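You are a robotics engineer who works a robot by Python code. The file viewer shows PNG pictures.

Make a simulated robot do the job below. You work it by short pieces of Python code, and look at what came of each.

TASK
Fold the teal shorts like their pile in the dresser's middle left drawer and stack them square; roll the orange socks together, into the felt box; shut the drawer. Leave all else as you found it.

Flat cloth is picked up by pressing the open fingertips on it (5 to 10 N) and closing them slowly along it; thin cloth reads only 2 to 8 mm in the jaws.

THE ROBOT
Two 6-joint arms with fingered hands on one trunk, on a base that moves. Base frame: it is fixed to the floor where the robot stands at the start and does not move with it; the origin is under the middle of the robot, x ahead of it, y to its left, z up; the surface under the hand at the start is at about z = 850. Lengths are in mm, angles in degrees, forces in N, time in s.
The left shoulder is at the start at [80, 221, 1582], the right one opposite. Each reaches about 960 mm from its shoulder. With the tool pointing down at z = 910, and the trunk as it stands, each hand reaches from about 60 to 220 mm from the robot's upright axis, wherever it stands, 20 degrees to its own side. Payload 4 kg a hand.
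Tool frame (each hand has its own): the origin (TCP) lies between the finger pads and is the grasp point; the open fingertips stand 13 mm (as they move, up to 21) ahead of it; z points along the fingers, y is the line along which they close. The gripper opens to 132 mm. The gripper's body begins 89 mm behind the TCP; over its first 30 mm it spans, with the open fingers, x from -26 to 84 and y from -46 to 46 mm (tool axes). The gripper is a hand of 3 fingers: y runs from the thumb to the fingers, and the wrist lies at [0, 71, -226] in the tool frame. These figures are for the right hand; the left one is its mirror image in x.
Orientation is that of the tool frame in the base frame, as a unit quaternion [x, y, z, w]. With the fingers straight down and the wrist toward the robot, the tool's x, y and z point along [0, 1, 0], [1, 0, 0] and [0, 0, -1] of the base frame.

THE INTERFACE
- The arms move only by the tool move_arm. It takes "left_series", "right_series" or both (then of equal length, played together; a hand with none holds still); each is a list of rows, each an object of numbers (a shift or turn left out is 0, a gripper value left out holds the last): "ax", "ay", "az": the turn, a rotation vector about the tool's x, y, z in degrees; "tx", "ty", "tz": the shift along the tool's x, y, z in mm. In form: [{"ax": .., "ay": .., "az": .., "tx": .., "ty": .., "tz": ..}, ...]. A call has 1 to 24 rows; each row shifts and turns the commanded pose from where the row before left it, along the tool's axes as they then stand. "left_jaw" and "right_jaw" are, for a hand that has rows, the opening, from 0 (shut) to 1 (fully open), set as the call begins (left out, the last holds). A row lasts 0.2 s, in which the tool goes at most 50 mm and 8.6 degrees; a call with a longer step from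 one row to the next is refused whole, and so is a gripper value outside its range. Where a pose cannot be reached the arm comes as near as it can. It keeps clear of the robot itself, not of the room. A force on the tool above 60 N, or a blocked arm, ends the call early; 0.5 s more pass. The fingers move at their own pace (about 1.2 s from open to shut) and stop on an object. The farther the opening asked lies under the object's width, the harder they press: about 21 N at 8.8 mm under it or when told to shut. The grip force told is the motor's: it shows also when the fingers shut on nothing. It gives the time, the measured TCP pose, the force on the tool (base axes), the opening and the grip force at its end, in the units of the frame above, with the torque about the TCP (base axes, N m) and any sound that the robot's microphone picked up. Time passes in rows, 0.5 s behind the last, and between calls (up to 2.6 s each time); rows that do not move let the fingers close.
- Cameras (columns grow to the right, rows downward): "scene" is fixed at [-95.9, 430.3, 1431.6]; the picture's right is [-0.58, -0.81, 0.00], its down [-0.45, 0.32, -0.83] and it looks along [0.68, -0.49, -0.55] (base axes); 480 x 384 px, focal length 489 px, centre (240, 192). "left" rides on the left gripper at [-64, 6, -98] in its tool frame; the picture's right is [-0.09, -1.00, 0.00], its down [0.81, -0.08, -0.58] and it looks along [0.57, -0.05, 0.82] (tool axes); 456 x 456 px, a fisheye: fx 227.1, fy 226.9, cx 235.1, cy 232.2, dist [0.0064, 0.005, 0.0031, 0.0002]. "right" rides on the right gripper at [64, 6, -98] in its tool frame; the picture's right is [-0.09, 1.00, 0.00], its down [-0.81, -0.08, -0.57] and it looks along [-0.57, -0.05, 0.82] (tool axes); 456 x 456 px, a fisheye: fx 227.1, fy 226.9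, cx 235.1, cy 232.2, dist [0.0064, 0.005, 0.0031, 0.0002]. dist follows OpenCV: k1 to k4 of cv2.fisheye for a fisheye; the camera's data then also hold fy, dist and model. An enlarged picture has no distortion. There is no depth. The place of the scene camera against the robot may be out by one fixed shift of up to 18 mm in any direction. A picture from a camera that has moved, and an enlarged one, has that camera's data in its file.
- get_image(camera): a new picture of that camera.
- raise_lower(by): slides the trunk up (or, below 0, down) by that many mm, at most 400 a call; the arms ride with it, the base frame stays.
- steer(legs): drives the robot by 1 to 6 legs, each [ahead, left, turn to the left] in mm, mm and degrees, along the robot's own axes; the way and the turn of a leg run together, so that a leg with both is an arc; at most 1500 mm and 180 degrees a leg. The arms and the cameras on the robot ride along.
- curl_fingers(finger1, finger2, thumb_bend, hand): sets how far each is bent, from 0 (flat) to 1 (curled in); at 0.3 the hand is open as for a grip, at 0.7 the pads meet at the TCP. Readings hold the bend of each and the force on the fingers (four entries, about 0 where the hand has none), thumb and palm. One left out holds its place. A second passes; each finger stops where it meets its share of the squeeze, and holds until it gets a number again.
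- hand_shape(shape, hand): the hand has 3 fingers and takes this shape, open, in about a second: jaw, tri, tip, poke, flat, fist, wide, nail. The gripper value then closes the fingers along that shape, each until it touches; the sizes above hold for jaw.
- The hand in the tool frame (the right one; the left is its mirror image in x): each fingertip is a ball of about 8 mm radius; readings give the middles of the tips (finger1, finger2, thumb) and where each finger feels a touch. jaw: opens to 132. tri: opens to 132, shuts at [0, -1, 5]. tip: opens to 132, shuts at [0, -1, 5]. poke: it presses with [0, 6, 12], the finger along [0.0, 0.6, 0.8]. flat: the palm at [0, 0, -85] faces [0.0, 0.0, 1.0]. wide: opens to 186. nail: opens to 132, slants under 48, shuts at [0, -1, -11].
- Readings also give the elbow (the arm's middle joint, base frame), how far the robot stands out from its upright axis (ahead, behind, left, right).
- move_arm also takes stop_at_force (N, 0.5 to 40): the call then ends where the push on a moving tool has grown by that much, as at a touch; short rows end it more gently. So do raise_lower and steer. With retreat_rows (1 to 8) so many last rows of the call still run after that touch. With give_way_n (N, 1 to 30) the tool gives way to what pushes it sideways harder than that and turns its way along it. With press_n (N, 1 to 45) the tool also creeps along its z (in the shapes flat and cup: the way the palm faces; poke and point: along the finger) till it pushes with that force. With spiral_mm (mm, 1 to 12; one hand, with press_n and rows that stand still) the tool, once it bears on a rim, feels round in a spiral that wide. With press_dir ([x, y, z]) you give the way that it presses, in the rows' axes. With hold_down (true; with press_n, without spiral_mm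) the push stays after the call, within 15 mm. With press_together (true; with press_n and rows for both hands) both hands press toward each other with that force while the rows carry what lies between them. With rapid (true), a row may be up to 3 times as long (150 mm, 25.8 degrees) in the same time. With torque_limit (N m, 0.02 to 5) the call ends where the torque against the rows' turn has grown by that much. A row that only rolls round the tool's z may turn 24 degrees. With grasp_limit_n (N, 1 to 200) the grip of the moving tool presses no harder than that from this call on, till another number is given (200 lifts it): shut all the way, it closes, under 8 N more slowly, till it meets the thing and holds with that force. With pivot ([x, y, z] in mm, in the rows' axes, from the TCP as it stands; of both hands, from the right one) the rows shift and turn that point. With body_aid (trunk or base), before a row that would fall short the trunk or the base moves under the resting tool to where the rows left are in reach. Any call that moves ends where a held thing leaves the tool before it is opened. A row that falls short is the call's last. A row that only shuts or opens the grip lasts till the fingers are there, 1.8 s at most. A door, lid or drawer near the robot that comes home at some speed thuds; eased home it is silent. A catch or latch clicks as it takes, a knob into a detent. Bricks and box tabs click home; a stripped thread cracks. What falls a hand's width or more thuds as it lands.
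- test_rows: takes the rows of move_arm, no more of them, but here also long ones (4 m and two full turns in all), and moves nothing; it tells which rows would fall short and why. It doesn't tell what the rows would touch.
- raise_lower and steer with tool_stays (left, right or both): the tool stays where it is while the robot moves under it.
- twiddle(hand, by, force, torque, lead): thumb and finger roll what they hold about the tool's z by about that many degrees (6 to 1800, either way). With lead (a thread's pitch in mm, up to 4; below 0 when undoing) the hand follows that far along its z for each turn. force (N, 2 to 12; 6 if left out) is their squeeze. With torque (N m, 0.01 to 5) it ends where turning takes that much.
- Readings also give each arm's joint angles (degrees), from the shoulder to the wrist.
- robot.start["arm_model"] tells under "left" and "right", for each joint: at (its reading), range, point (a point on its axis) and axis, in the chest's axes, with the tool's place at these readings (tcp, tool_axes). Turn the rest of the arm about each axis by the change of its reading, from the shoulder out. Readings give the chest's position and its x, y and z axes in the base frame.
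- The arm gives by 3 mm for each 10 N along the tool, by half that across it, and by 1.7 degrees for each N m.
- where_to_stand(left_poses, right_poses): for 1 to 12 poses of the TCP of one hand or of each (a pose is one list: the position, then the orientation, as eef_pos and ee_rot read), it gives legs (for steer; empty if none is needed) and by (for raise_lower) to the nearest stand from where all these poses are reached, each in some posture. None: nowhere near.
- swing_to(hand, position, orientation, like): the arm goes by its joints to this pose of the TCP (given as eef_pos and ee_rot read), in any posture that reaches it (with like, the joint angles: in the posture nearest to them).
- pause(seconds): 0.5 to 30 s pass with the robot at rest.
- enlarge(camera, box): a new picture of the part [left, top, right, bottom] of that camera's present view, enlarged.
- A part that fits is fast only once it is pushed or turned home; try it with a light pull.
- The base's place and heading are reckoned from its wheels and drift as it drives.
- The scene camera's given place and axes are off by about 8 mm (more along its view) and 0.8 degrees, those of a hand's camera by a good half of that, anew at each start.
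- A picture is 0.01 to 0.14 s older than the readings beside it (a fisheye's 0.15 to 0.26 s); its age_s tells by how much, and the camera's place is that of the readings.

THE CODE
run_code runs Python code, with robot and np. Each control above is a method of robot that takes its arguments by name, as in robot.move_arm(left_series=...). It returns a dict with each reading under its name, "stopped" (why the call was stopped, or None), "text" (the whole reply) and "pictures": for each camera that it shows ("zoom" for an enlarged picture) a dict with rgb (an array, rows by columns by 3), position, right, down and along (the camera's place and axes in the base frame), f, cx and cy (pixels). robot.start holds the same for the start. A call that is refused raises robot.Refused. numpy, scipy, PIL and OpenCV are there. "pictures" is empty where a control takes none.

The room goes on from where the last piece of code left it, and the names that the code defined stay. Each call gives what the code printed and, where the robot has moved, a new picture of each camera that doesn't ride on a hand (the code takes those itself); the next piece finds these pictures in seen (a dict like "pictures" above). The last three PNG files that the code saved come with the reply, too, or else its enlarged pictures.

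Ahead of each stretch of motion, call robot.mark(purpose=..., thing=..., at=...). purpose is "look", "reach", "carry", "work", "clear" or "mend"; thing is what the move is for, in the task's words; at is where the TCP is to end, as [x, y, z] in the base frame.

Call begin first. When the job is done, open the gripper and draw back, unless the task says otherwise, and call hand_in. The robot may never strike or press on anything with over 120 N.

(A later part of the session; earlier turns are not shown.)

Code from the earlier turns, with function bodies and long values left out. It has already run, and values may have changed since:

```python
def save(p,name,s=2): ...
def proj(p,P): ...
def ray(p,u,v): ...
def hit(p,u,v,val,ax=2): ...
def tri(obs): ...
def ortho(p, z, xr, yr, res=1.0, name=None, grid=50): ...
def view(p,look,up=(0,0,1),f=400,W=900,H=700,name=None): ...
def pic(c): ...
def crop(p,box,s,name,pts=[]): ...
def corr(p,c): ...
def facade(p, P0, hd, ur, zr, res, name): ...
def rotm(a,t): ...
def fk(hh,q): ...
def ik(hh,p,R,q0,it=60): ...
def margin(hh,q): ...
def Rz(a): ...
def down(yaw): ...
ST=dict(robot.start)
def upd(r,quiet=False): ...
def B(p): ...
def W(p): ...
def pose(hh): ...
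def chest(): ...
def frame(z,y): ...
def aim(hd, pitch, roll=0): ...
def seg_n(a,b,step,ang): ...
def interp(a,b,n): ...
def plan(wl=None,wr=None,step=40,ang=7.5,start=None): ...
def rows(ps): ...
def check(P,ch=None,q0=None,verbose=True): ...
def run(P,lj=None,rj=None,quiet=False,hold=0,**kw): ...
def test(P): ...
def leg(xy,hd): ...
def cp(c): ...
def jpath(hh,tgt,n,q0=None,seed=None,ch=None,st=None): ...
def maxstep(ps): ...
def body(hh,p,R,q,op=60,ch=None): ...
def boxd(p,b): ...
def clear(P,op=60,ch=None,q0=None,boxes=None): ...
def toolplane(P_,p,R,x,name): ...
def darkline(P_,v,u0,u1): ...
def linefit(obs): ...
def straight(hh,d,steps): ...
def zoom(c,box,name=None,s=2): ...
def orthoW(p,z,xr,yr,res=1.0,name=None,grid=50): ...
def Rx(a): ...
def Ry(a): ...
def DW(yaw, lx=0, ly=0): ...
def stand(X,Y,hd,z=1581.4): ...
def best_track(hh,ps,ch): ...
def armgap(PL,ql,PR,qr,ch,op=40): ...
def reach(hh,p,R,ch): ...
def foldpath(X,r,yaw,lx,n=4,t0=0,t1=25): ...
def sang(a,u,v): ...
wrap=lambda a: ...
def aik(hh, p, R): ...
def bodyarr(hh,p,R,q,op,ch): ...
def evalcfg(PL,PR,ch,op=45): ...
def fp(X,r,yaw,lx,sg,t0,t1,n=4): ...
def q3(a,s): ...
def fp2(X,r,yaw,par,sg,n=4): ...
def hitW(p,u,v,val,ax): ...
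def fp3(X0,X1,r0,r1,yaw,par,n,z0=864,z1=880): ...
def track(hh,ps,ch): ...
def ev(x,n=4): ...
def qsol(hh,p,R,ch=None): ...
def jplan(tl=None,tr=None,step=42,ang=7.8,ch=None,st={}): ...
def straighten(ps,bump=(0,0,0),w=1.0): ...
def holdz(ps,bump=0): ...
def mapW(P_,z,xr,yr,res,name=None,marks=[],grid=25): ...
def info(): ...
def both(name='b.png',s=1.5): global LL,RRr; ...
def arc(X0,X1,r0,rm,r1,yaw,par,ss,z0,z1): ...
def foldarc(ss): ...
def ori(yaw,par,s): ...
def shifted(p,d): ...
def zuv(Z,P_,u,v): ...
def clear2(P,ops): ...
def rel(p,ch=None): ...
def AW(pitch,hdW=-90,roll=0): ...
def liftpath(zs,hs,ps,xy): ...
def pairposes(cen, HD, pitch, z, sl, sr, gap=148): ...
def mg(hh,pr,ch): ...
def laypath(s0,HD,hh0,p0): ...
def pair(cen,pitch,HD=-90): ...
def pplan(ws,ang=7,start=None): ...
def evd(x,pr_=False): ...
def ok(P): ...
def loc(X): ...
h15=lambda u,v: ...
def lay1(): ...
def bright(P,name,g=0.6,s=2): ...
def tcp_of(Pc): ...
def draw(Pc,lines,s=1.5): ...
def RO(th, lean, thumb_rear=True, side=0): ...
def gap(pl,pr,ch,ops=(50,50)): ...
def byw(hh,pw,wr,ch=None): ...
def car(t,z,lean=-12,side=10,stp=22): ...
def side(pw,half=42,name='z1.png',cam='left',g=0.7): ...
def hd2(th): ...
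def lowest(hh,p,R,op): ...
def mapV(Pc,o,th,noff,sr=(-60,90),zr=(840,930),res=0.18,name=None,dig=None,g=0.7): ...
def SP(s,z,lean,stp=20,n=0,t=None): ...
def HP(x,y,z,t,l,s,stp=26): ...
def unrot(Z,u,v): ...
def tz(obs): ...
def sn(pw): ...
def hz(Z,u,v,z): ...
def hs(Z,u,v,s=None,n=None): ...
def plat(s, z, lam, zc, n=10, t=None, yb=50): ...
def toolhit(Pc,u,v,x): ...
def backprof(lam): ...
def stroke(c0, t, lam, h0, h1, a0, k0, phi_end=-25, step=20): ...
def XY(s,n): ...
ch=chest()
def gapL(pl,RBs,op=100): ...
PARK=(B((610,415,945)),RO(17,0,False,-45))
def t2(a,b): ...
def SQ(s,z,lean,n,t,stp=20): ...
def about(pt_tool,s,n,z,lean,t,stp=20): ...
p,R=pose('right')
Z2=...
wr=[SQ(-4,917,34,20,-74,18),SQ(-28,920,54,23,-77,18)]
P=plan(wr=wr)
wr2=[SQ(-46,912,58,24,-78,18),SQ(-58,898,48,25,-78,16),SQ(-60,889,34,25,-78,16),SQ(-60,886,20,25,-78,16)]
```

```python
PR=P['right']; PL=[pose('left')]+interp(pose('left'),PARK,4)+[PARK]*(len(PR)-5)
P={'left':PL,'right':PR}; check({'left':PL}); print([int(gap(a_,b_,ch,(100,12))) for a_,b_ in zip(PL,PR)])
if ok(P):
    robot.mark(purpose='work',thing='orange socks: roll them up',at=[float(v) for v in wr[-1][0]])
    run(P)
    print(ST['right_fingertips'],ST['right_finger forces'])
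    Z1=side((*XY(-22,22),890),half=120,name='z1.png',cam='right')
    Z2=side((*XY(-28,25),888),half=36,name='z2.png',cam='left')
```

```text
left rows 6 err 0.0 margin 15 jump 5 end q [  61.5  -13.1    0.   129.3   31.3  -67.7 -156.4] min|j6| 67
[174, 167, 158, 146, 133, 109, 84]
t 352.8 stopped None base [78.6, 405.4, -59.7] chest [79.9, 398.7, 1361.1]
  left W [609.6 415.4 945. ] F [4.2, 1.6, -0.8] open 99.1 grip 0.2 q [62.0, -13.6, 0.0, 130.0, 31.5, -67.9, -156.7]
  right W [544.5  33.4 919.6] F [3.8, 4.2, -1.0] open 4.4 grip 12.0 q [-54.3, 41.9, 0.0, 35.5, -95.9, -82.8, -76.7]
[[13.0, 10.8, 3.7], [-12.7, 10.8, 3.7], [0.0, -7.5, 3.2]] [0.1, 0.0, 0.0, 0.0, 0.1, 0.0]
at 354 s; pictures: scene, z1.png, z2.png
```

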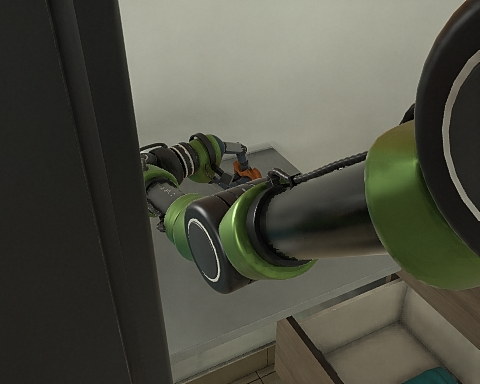

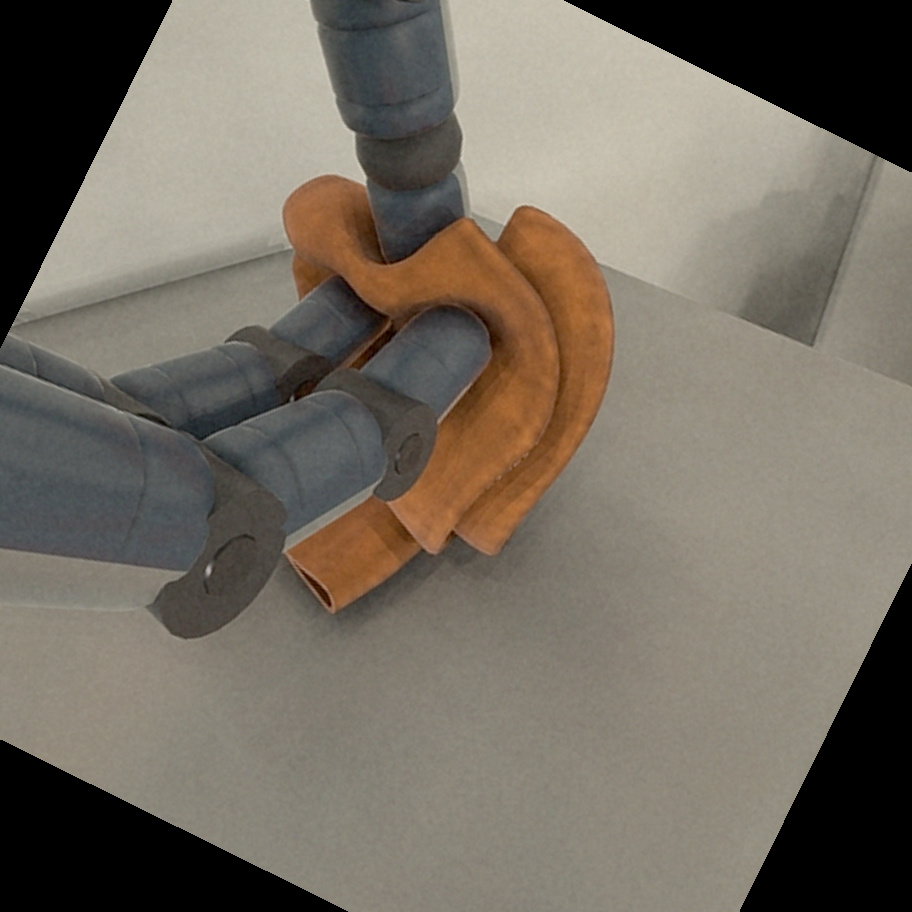

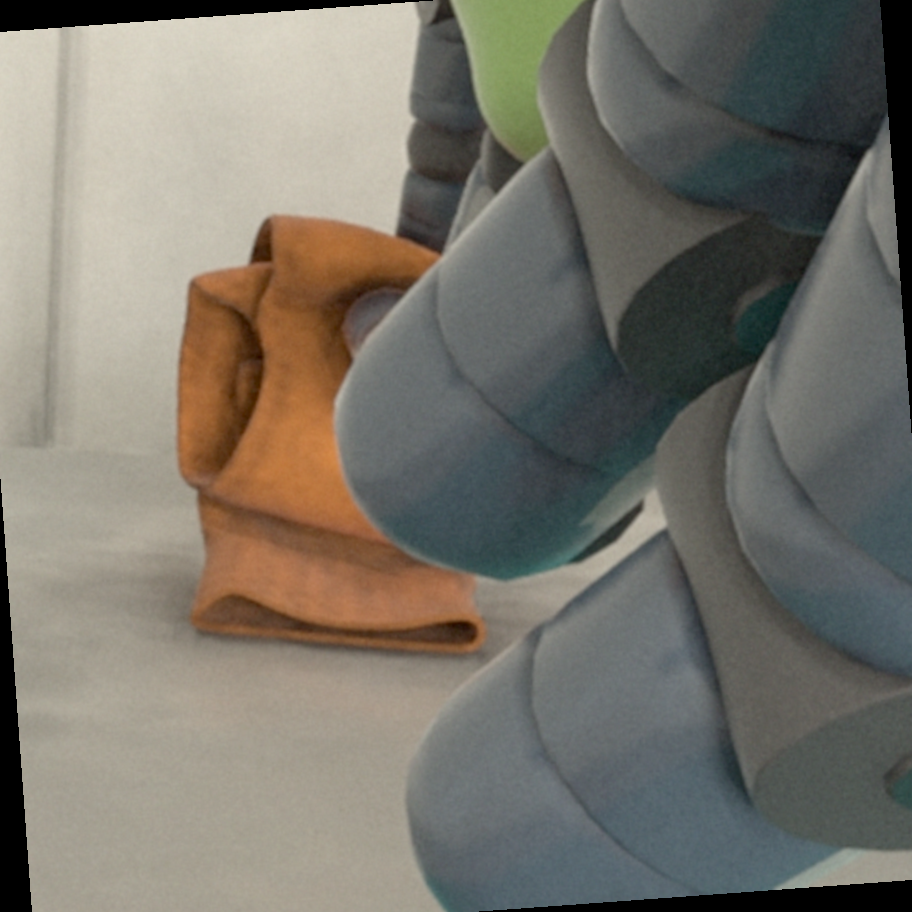

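```python
print('lip near',[hz(Z1,435,552,z) for z in (860,866,872)],'cuff',hz(Z1,333,610,853),hz(Z2,195,625,852),hz(Z2,483,642,852),'lip far',[hs(Z2,198,487,s=s) for s in (-25,-35)])
wr=[SQ(-42,915,68,24,-77,18),SQ(-64,906,72,25,-77,14)]
P=plan(wr=wr); check(P); print([round(lowest('right',*x,6)) for x in P['right']],[int(gap(pose('left'),x,ch,(100,12))) for x in P['right']])
if ok(P):
    robot.mark(purpose='work',thing='orange socks: roll them up',at=[float(v) for v in wr[-1][0]])
    run(P)
    print(ST['right_fingertips'],ST['right_finger forces'])
    Z1=side((*XY(-48,24),885),half=120,name='z1.png',cam='right')
    Z2=side((*XY(-50,30),882),half=36,name='z2.png',cam='left')
```

```text
lip near [array([-35.,  11., 860.]), array([-40.,   8., 866.]), array([-44.,   5., 872.])] cuff [-55.  22. 853.] [-35.  65. 852.] [-43.  13. 852.] lip far [array([-25.,  64., 877.]), array([-35.,  66., 879.])]
  right rows 4 err 38.3 margin 3 jump 28 end q [ -58.6   50.8    0.     4.7 -111.4  -99.1  -56.5] min|j6| 83
[45, 39, 32, 26, 19] [84, 67, 59, 53, 50]
TEST: right hand would fall short: row 2, 3, 4 (row 2: the arm is stretched; short by 7.0 mm and 6.0 degrees; the last pose is in reach with the trunk moved by -50.0 mm; with body_aid the robot looks for a place from which the rows are in reach)
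right fingertips at the last pose, as now bent (base frame): [[529.0, -27.0, 895.0], [553.0, -26.0, 894.0], [5
at 355 s; pictures: scene
```

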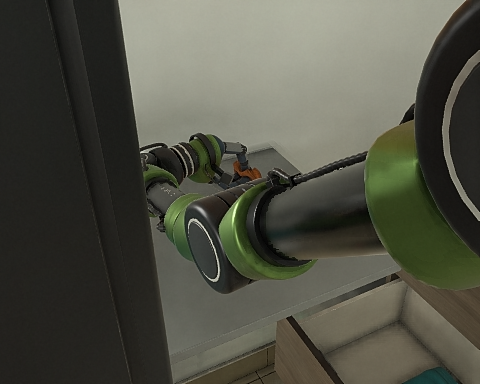

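```python
for t in (-72,-68,-64):
    print(t,[(s,z,ln,int(mg('right',SQ(s,z,ln,20,t)[:2],ch)[0])) for s,z,ln in ((-42,915,66),(-64,906,70),(-64,906,64),(-76,898,60),(-80,888,40))])
```

```text
-72 [(-42, 915, 66, 23), (-64, 906, 70, 1), (-64, 906, 64, 25), (-76, 898, 60, 29), (-80, 888, 40, 36)]
-68 [(-42, 915, 66, 34), (-64, 906, 70, 23), (-64, 906, 64, 33), (-76, 898, 60, 34), (-80, 888, 40, 40)]
-64 [(-42, 915, 66, 40), (-64, 906, 70, 34), (-64, 906, 64, 39), (-76, 898, 60, 39), (-80, 888, 40, 44)]
at 355 s; pictures: none, as the robot has not moved
```

```python
wr=[SQ(-42,914,66,21,-70,18),SQ(-64,904,70,18,-67,14)]
P=plan(wr=wr); check(P); print([round(lowest('right',*x,6)) for x in P['right']],[int(gap(pose('left'),x,ch,(100,12))) for x in P['right']])
if ok(P):
    robot.mark(purpose='work',thing='orange socks: roll them up',at=[float(v) for v in wr[-1][0]])
    run(P)
    print(ST['right_fingertips'],ST['right_finger forces'])
    Z1=side((*XY(-48,20),885),half=120,name='z1.png',cam='right')
    Z2=side((*XY(-50,26),882),half=36,name='z2.png',cam='left')
```

```text
right rows 4 err 0.3 margin 27 jump 7 end q [ -57.8   37.2    0.    29.3 -114.2  -85.1  -62.8] min|j6| 82
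[45, 39, 33, 26, 19] [84, 79, 84, 86, 90]
t 355.8 stopped None base [78.6, 405.4, -59.7] chest [79.8, 399.0, 1361.1]
  left W [609.7 415.5 944.9] F [4.1, 1.8, -0.9] open 99.1 grip 0.1 q [62.0, -13.6, 0.0, 129.9, 31.5, -67.9, -156.7]
  right W [531.3  66.5 903.5] F [3.4, 4.1, -0.3] open 4.4 grip 12.0 q [-58.1, 35.5, 0.0, 32.6, -114.3, -84.4, -64.2]
[[13.0, 10.8, 3.7], [-11.9, 10.7, 4.3], [0.0, -7.5, 3.2]] [0.0, 0.1, 0.0, 0.0, 0.1, 0.0]
at 357 s; pictures: scene, z1.png, z2.png
```

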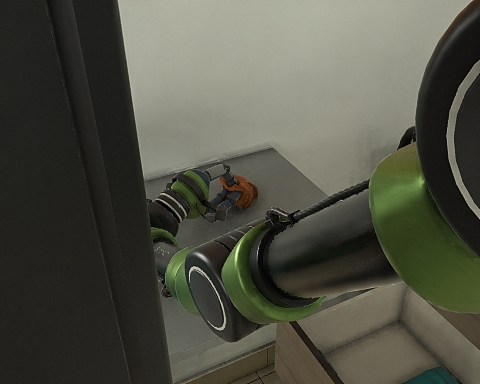

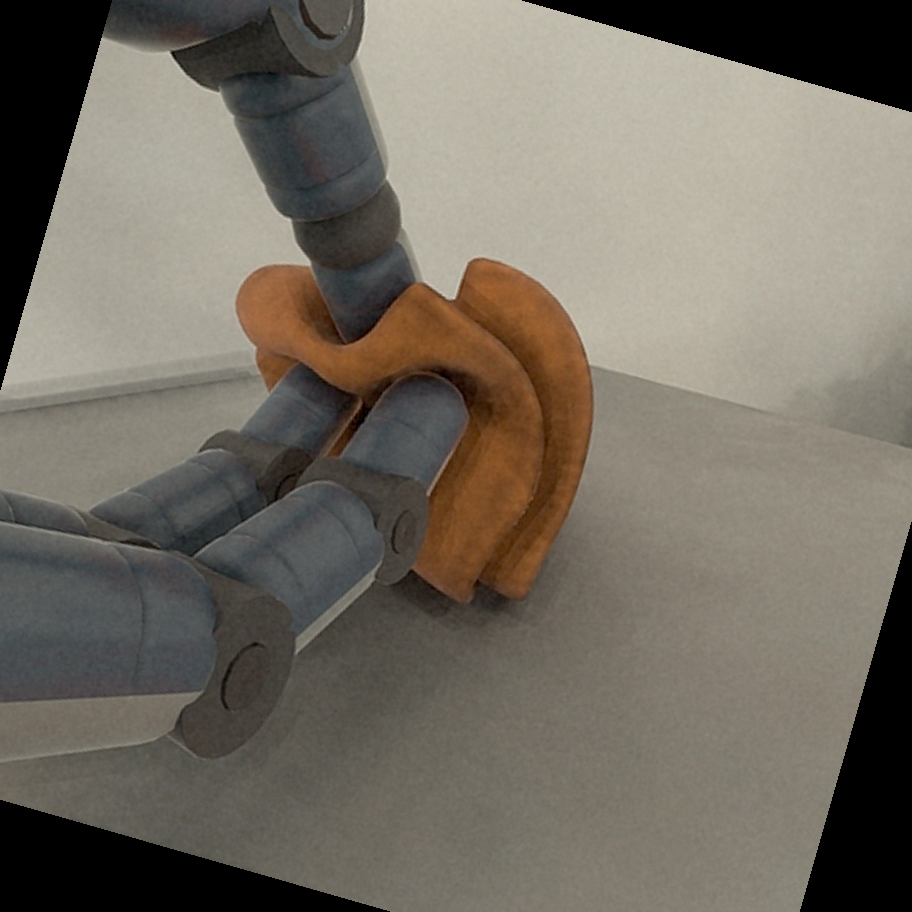

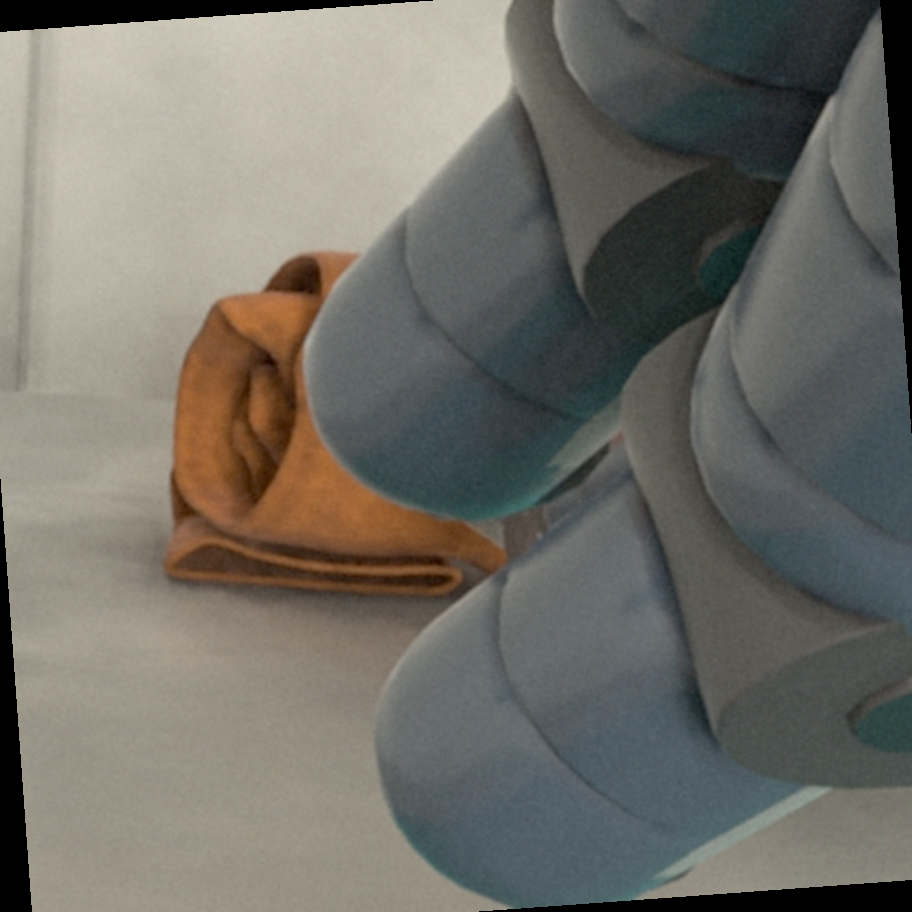

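```python
print('foot near',[hz(Z1,467,600,z) for z in (854,860)],'s1',[hz(Z1,522,597,z) for z in (854,860)],'cuff',hz(Z2,170,573,852),hz(Z2,458,585,852))
wr=[SQ(-92,897,68,15,-67,14)]
P=plan(wr=wr); check(P); print([round(lowest('right',*x,6)) for x in P['right']],[int(gap(pose('left'),x,ch,(100,12))) for x in P['right']])
if ok(P):
    robot.mark(purpose='work',thing='orange socks: roll them up',at=[float(v) for v in wr[-1][0]])
    run(P)
    print(ST['right_fingertips'],ST['right_finger forces'])
    Z1=side((*XY(-68,18),880),half=120,name='z1.png',cam='right')
    Z2=side((*XY(-65,30),880),half=36,name='z2.png',cam='left')
    Z3=zoom('scene',(190,150,290,250)); bright(Z3,'z3.png',0.7)
```

```text
foot near [array([-54.,   2., 854.]), array([-62.,  -3., 860.])] s1 [array([-45.,  -5., 854.]), array([-54., -10., 860.])] cuff [-42.  66. 852.] [-45.  13. 852.]
  right rows 3 err 0.2 margin 29 jump 1 end q [ -60.6   34.7    0.    34.1 -111.   -85.7  -66.1] min|j6| 85
[19, 17, 16, 14] [91, 88, 85, 83]
t 360.3 stopped None base [78.6, 405.4, -59.7] chest [79.9, 399.1, 1361.1]
  left W [609.7 415.5 944.8] F [4.0, 2.2, -0.8] open 99.1 grip 0.1 q [61.9, -13.6, 0.0, 129.9, 31.5, -67.9, -156.7]
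  right W [520.5  92.4 897.4] F [3.3, 4.2, -0.3] open 4.4 grip 11.7 q [-60.9, 33.6, 0.0, 36.5, -110.9, -85.7, -67.4]
[[13.0, 10.8, 3.7], [-11.9, 10.7, 4.3], [0.0, -7.5, 3.2]] [0.1, 0.0, 0.0, 0.0, 0.0, 0.0]
at 360 s; pictures: scene, z1.png, z2.png, z3.png
```

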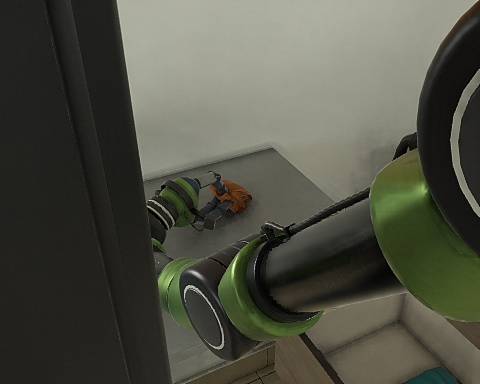

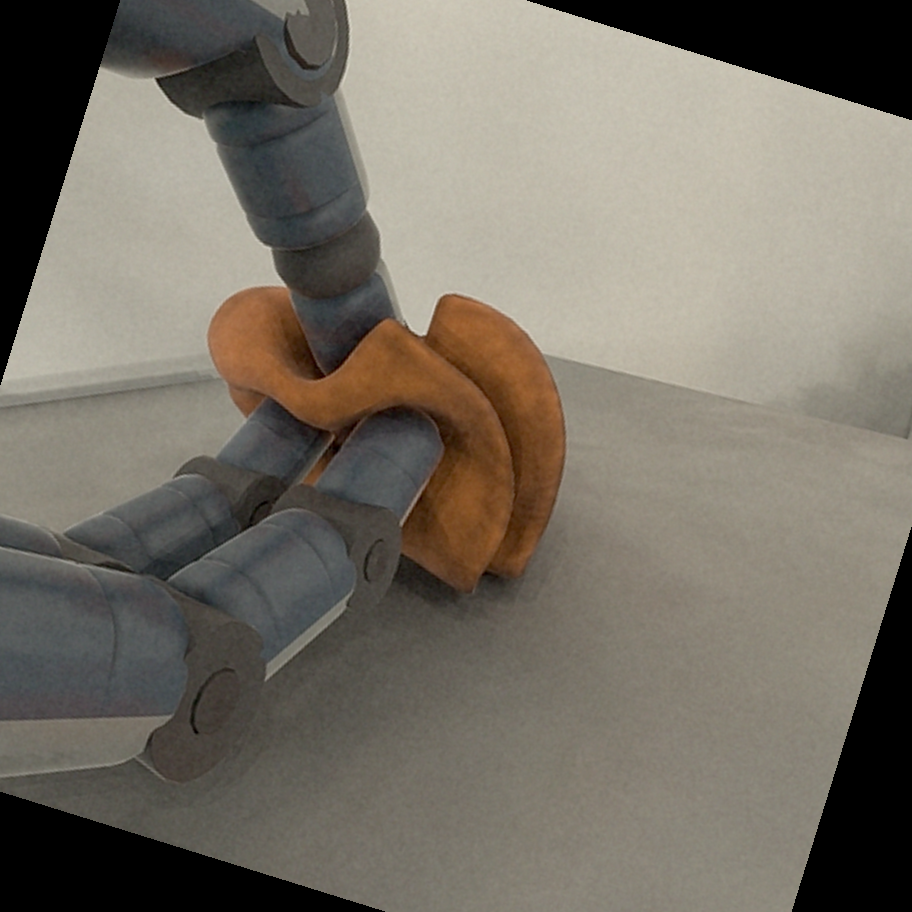

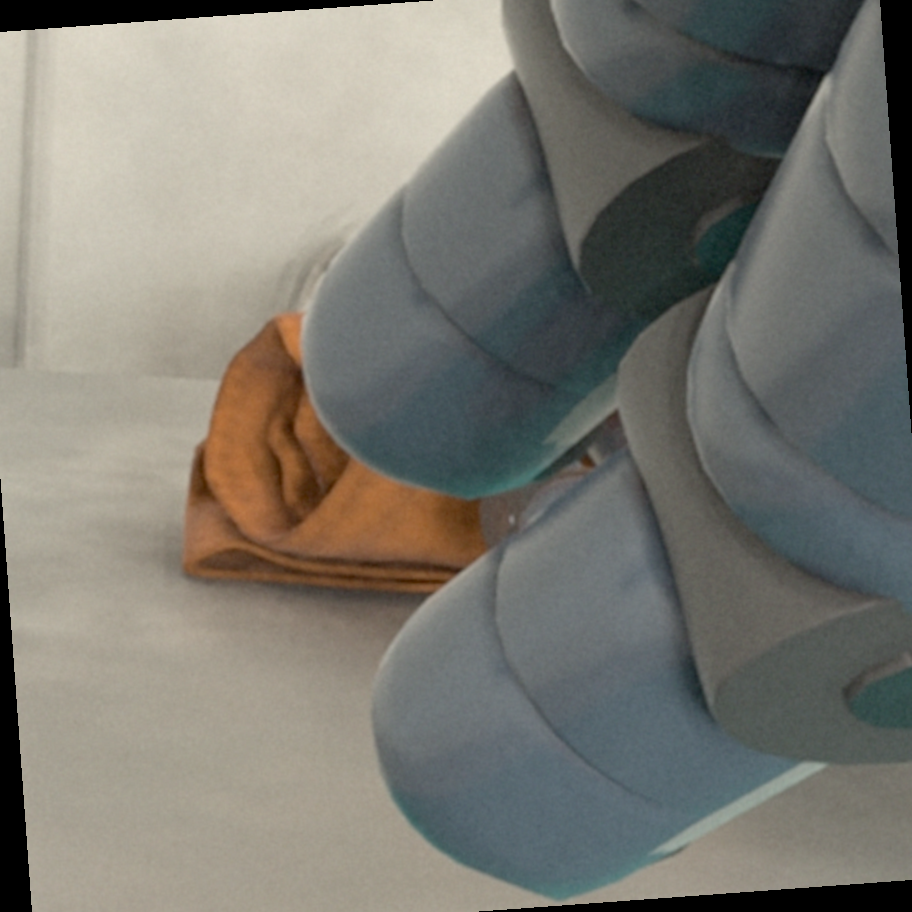

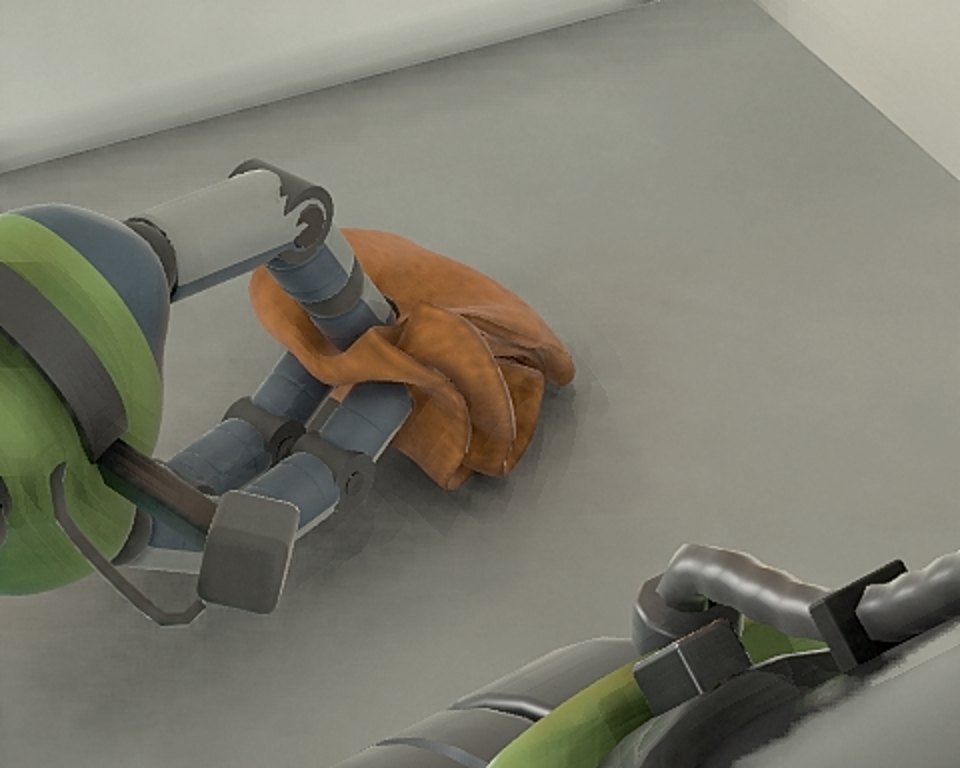

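```python
print('foot near',[hz(Z1,472,592,z) for z in (852,858)],'s1',[hz(Z1,520,575,z) for z in (852,858)],'cuff far',hz(Z2,186,572,852),'cuff mid',hz(Z2,420,590,851),'foot far',[hz(Z2,275,540,z) for z in (858,862)])
Zs=shifted(Z3,(-15,-12,0))
def hsz(u,v,z): return sn(hitW(Zs,u/2*Z3['rgb'].shape[1]/480,v/2*Z3['rgb'].shape[0]/384,z,2))
print(Z3['rgb'].shape)
print('scene foot',hsz(452,488,853),hsz(503,474,855),'back',[hsz(572,375,z) for z in (858,866,874)],[hsz(540,385,z) for z in (860,870)],'top',[hsz(365,230,z) for z in (895,905)])
p,R=pose('right'); print([sn(W(p+R@np.array(t_))) for t_ in ST['right_fingertips']], 'proj tips',[proj(Zs,p+R@np.array(t_))*2*480/Z3['rgb'].shape[1] for t_ in ST['right_fingertips']])
print('belly',[hs(Z1,565,430,n=n_) for n_ in (-15,-5)])
```

```text
foot near [array([-74.,  -4., 852.]), array([-82.,  -8., 858.])] s1 [array([-61.,  -7., 852.]), array([-70., -12., 858.])] cuff far [-58.  66. 852.] cuff mid [-63.  25. 851.] foot far [array([-55.,  49., 858.]), array([-71.,  54., 862.])]
(384, 480, 3)
scene foot [-71.  -9. 853.] [-59. -16. 855.] back [array([-18.,   2., 858.]), array([-26.,  -7., 866.]), array([-33., -15., 874.])] [array([-30.,   2., 860.]), array([-39.,  -8., 870.])] top [array([-49.,  49., 895.]), array([-59.,  37., 905.])]
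[array([-91.,   2., 886.]), array([-93.,  26., 886.]), array([-86.,  15., 903.])] proj tips [array([361.7, 396.4]), array([291.3, 359.2]), array([338.7, 310.8])]
belly [array([-63., -15., 887.]), array([-40.,  -5., 879.])]
at 360 s; pictures: none, as the robot has not moved
```

```python
p,R=pose('right')
robot.mark(purpose='work',thing='orange socks: finish the roll',at=[float(v) for v in B([*XY(-115,12),890])])
r=upd(robot.curl_fingers(finger1=0.61,finger2=0.61,hand='right'))
print(r['right_fingertips'],r['right_bend'],r['right_finger forces'])
Z1=side((*XY(-70,18),880),half=120,name='z1.png',cam='right')
Z3=zoom('scene',(190,150,290,250)); bright(Z3,'z3.png',0.7)
```

```text
t 361.2 stopped None base [78.6, 405.4, -59.7] chest [79.9, 399.0, 1361.1]
  left W [609.8 415.5 944.8] F [4.4, 2.1, -1.0] open 99.1 grip 0.1 q [61.9, -13.6, 0.0, 129.9, 31.5, -67.9, -156.7]
  right W [520.5  92.6 897.5] F [3.4, 4.4, -0.2] open 9.0 grip 0.0 q [-60.9, 33.6, 0.0, 36.5, -110.9, -85.7, -67.4]
[[12.9, 23.0, 4.3], [-12.0, 23.1, 4.3], [-0.3, 2.9, -0.9]] [0.61, 0.61, 0.74] [0.0, 0.0, 0.1, 0.0, 0.0, 0.0]
at 361 s; pictures: scene, z1.png, z3.png
```

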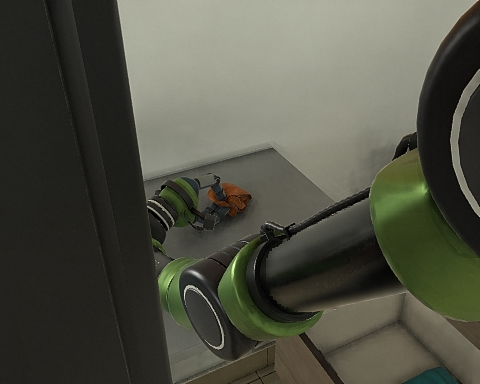

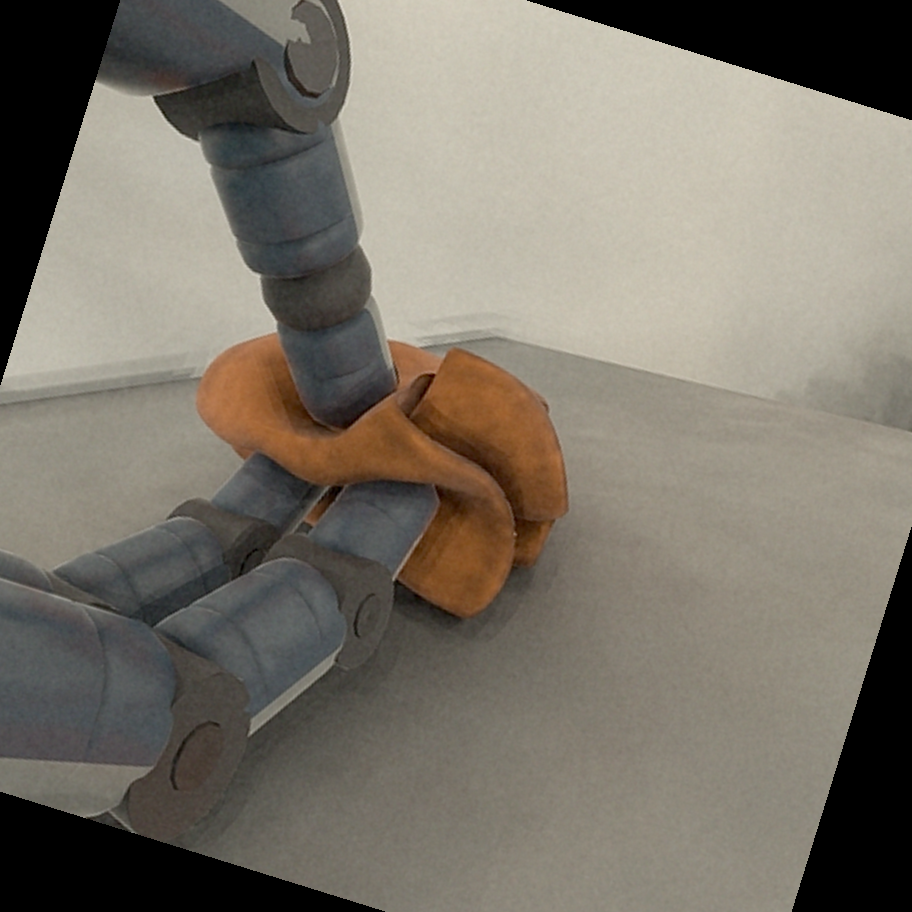

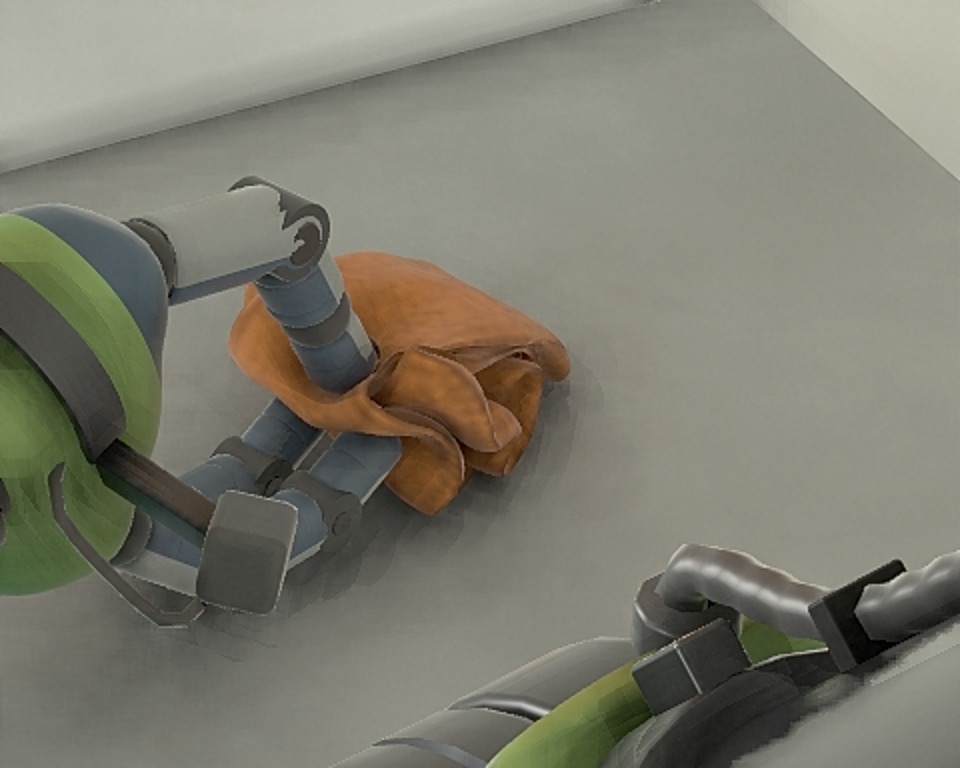

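```python
TH=(0,3,-1)
p,R=pose('right'); print(sn(W(p+R@np.array(TH))))
wr=[about(TH,-104,12,895,52,-67,16),about(TH,-116,10,893,34,-67,16)]
P=plan(wr=wr); check(P); print([round(lowest('right',*x,30)) for x in P['right']])
if ok(P):
    robot.mark(purpose='work',thing='orange socks: finish the roll',at=[float(v) for v in wr[-1][0]])
    run(P,quiet=True)
    Z3=zoom('scene',(180,155,280,255)); bright(Z3,'z3.png',0.7)
    r=upd(robot.curl_fingers(finger1=0.47,finger2=0.47,thumb_bend=0.72,hand='right'))
    print(r['right_fingertips'],r['right_bend'],r['right_finger forces'])
    Z1=side((*XY(-92,14),878),half=120,name='z1.png',cam='right')
    Z2=side((*XY(-90,25),878),half=36,name='z2.png',cam='left')
```

```text
[-94.  15. 895.]
  right rows 6 err 0.2 margin 33 jump 9 end q [-57.6  28.3   0.   66.6 -72.2 -77.  -99.1] min|j6| 77
[7, 10, 13, 16, 18, 18, 19]
t 364.4 stopped None base [78.6, 405.4, -59.7] chest [79.8, 399.0, 1361.1]
  left W [609.8 415.5 944.8] F [4.0, 2.1, -1.0] open 99.1 grip 0.1 q [62.0, -13.5, 0.0, 129.9, 31.5, -67.9, -156.7]
  right W [510.7 112.5 893.6] F [3.6, 4.6, -1.1] open 37.7 grip 0.1 q [-58.0, 27.8, 0.0, 67.7, -72.3, -77.6, -99.3]
[[12.5, 46.5, 4.8], [-12.7, 46.1, 5.4], [0.1, -6.7, 2.3]] [0.47, 0.47, 0.72] [0.0, 0.0, 0.1, 0.0, 0.0, 0.1]
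at 364 s; pictures: scene, z3.png, z1.png, z2.png
```

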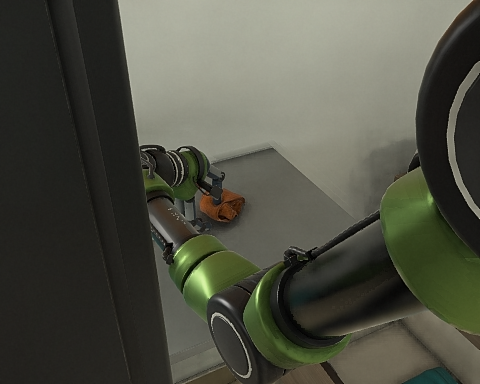

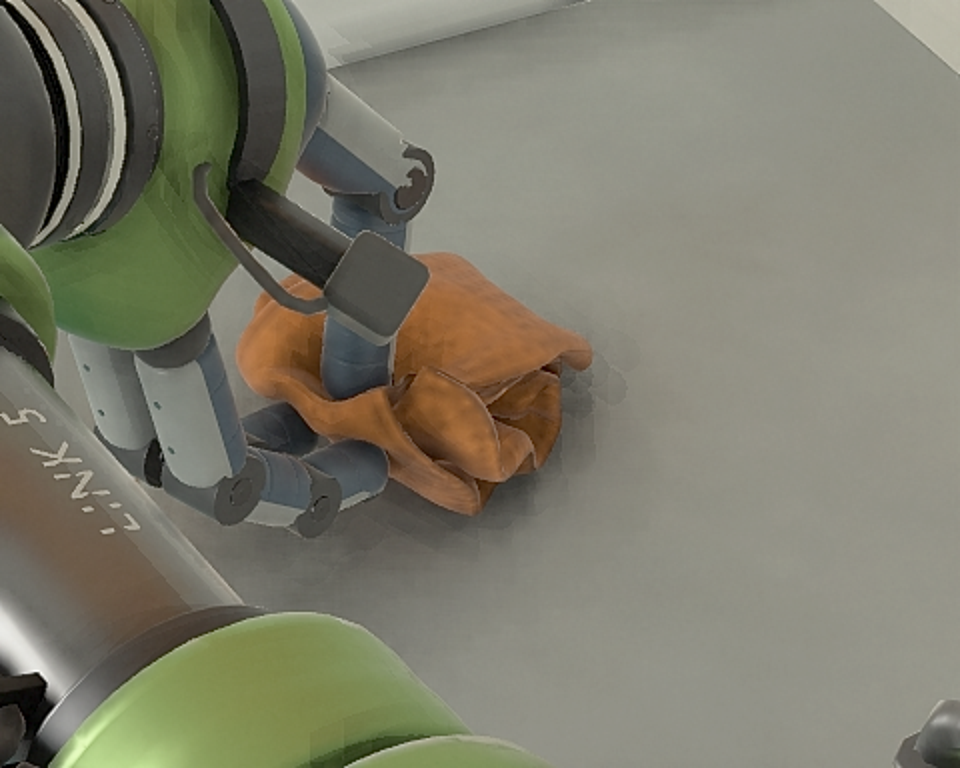

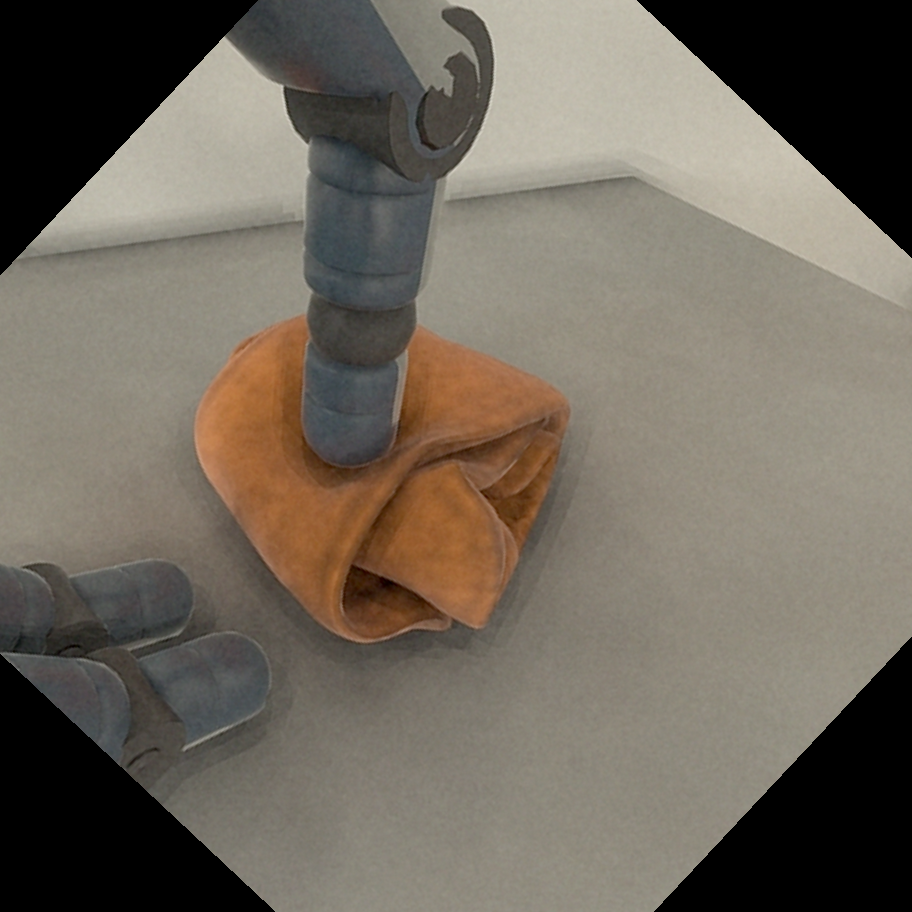

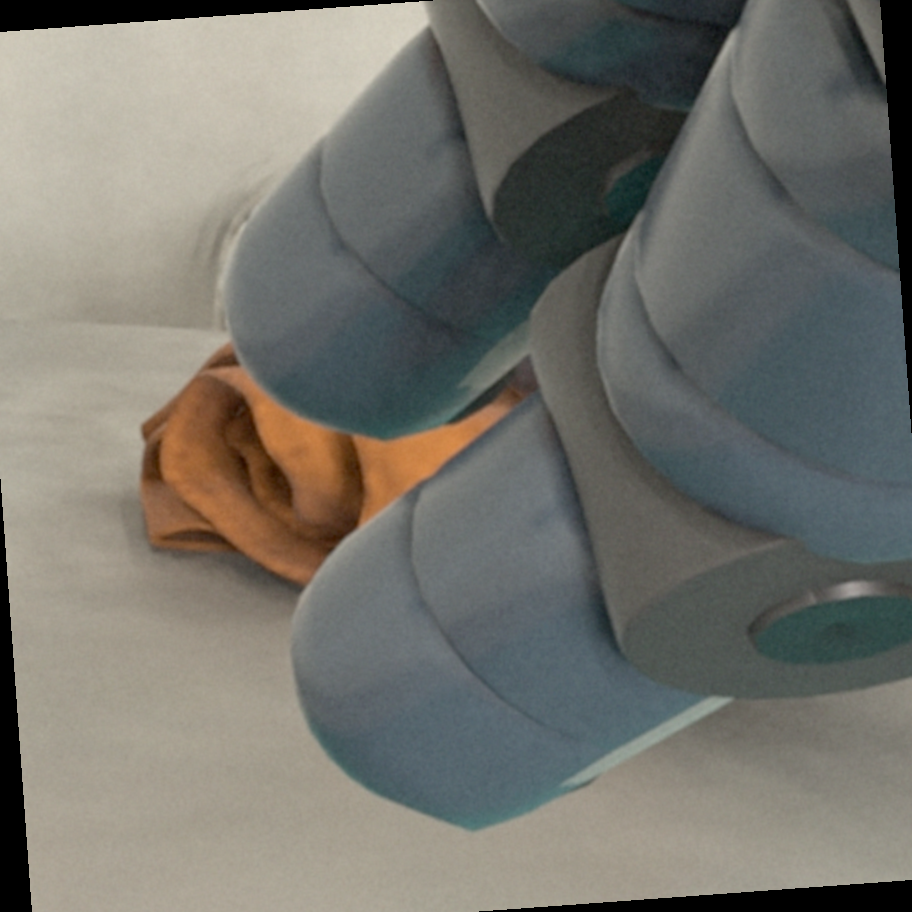

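```python
print('front near',[hz(Z1,345,635,z) for z in (856,864,872)],'front far',[hz(Z1,197,430,z) for z in (868,876,884)])
print('rear near',[hz(Z1,570,410,z) for z in (862,870,878)],'near end',[hz(Z1,480,627,z) for z in (856,864)],'far top',[hz(Z1,290,318,z) for z in (880,888)])
print('cuff far',hz(Z2,152,545,852),'far bottom',hz(Z2,303,583,852),'s2 cuff far',[hs(Z2,142,430,s=s) for s in (-70,-60)])
Z3=zoom('scene',(180,160,270,250)); bright(Z3,'z3.png',0.7); Zs=shifted(Z3,(-15,-12,0)); print(Z3['rgb'].shape)
wr=[SQ(-112,915,22,12,-67,20),SQ(-100,925,2,15,-67,20)]
P=plan(wr=wr); check(P)
for x in P['right']: print([sn(W(x[0]+x[1]@np.array(v))) for v in ((0,55,5),(0,-56,4))])
```

```text
front near [array([-119.,   -5.,  856.]), array([-122.,   -9.,  864.]), array([-126.,  -13.,  872.])] front far [array([-121.,   56.,  868.]), array([-124.,   47.,  876.]), array([-128.,   37.,  884.])]
rear near [array([-29.,  15., 862.]), array([-39.,   9., 870.]), array([-49.,   3., 878.])] near end [array([-95., -19., 856.]), array([-100.,  -22.,  864.])] far top [array([-83.,  72., 880.]), array([-90.,  60., 888.])]
cuff far [-79.  63. 852.] far bottom [-101.   43.  852.] s2 cuff far [array([-70.,  64., 872.]), array([-60.,  62., 869.])]
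(384, 480, 3)
  right rows 5 err 0.1 margin 29 jump 7 end q [ -46.5   38.1    0.    67.9  -37.   -85.6 -120. ] min|j6| 77
[array([-156.,    5.,  859.]), array([-65.,  17., 922.])]
[array([-159.,    5.,  874.]), array([-62.,  18., 927.])]
[array([-161.,    5.,  890.]), array([-59.,  19., 932.])]
[array([-159.,    6.,  899.]), array([-53.,  21., 929.])]
[array([-157.,    7.,  908.]), array([-49.,  22., 926.])]
[array([-154.,    7.,  918.]), array([-44.,  23., 923.])]
at 364 s; pictures: z3.png
```

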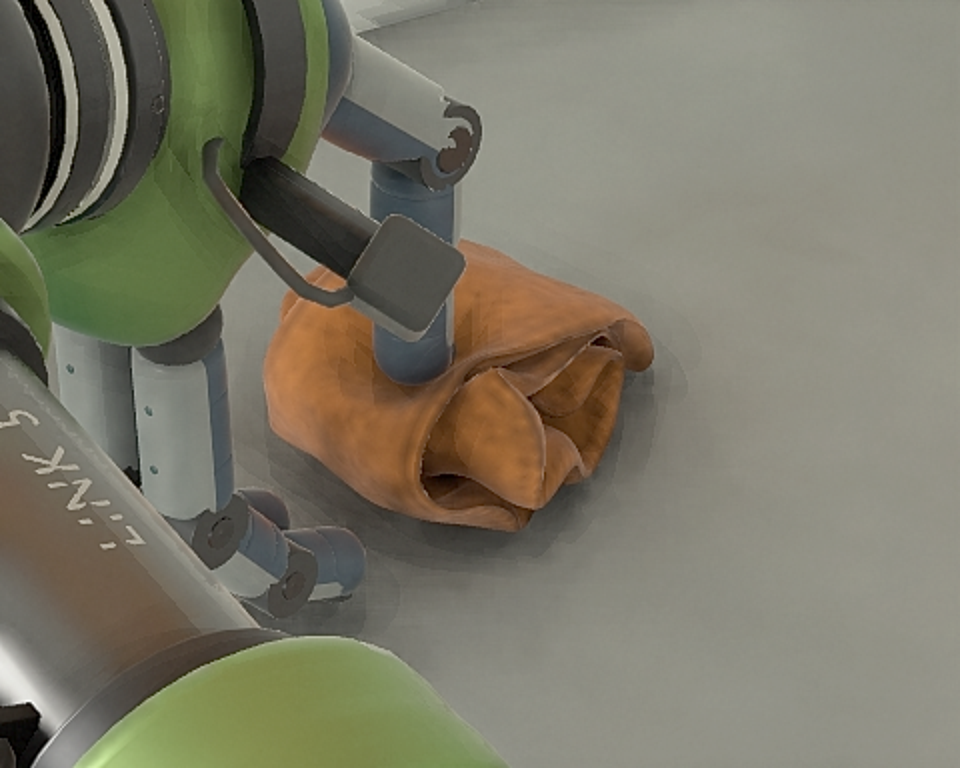

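```python
wr=[SQ(-108,915,20,14,-68,20),SQ(-92,922,2,20,-70,20)]
P=plan(wr=wr); check(P)
if ok(P):
    robot.mark(purpose='reach',thing='orange sock roll',at=[float(v) for v in SQ(-88,874,0,20,-70)[0]])
    run(P,rj=86/132,grasp_limit_n=200)
    Z1=side((*XY(-88,20),872),half=85,name='z1.png',cam='right')
    Z2=side((*XY(-90,25),878),half=36,name='z2.png',cam='left')
    Z3=zoom('scene',(180,160,270,250)); bright(Z3,'z3.png',0.7)
```

```text
right rows 5 err 0.1 margin 30 jump 8 end q [ -46.1   40.     0.    63.9  -37.9  -85.5 -116.8] min|j6| 77
t 366.6 stopped None base [78.6, 405.4, -59.7] chest [80.1, 398.5, 1361.1]
  left W [609.7 415.4 944.8] F [4.4, 2.0, -1.3] open 99.1 grip 0.1 q [62.0, -13.6, 0.0, 129.9, 31.5, -67.9, -156.8]
  right W [526.   93.6 921.8] F [3.0, 4.8, -2.6] open 87.4 grip 0.0 q [-46.3, 39.3, 0.0, 65.6, -37.8, -86.0, -117.2]
at 367 s; pictures: scene, z1.png, z2.png, z3.png
```

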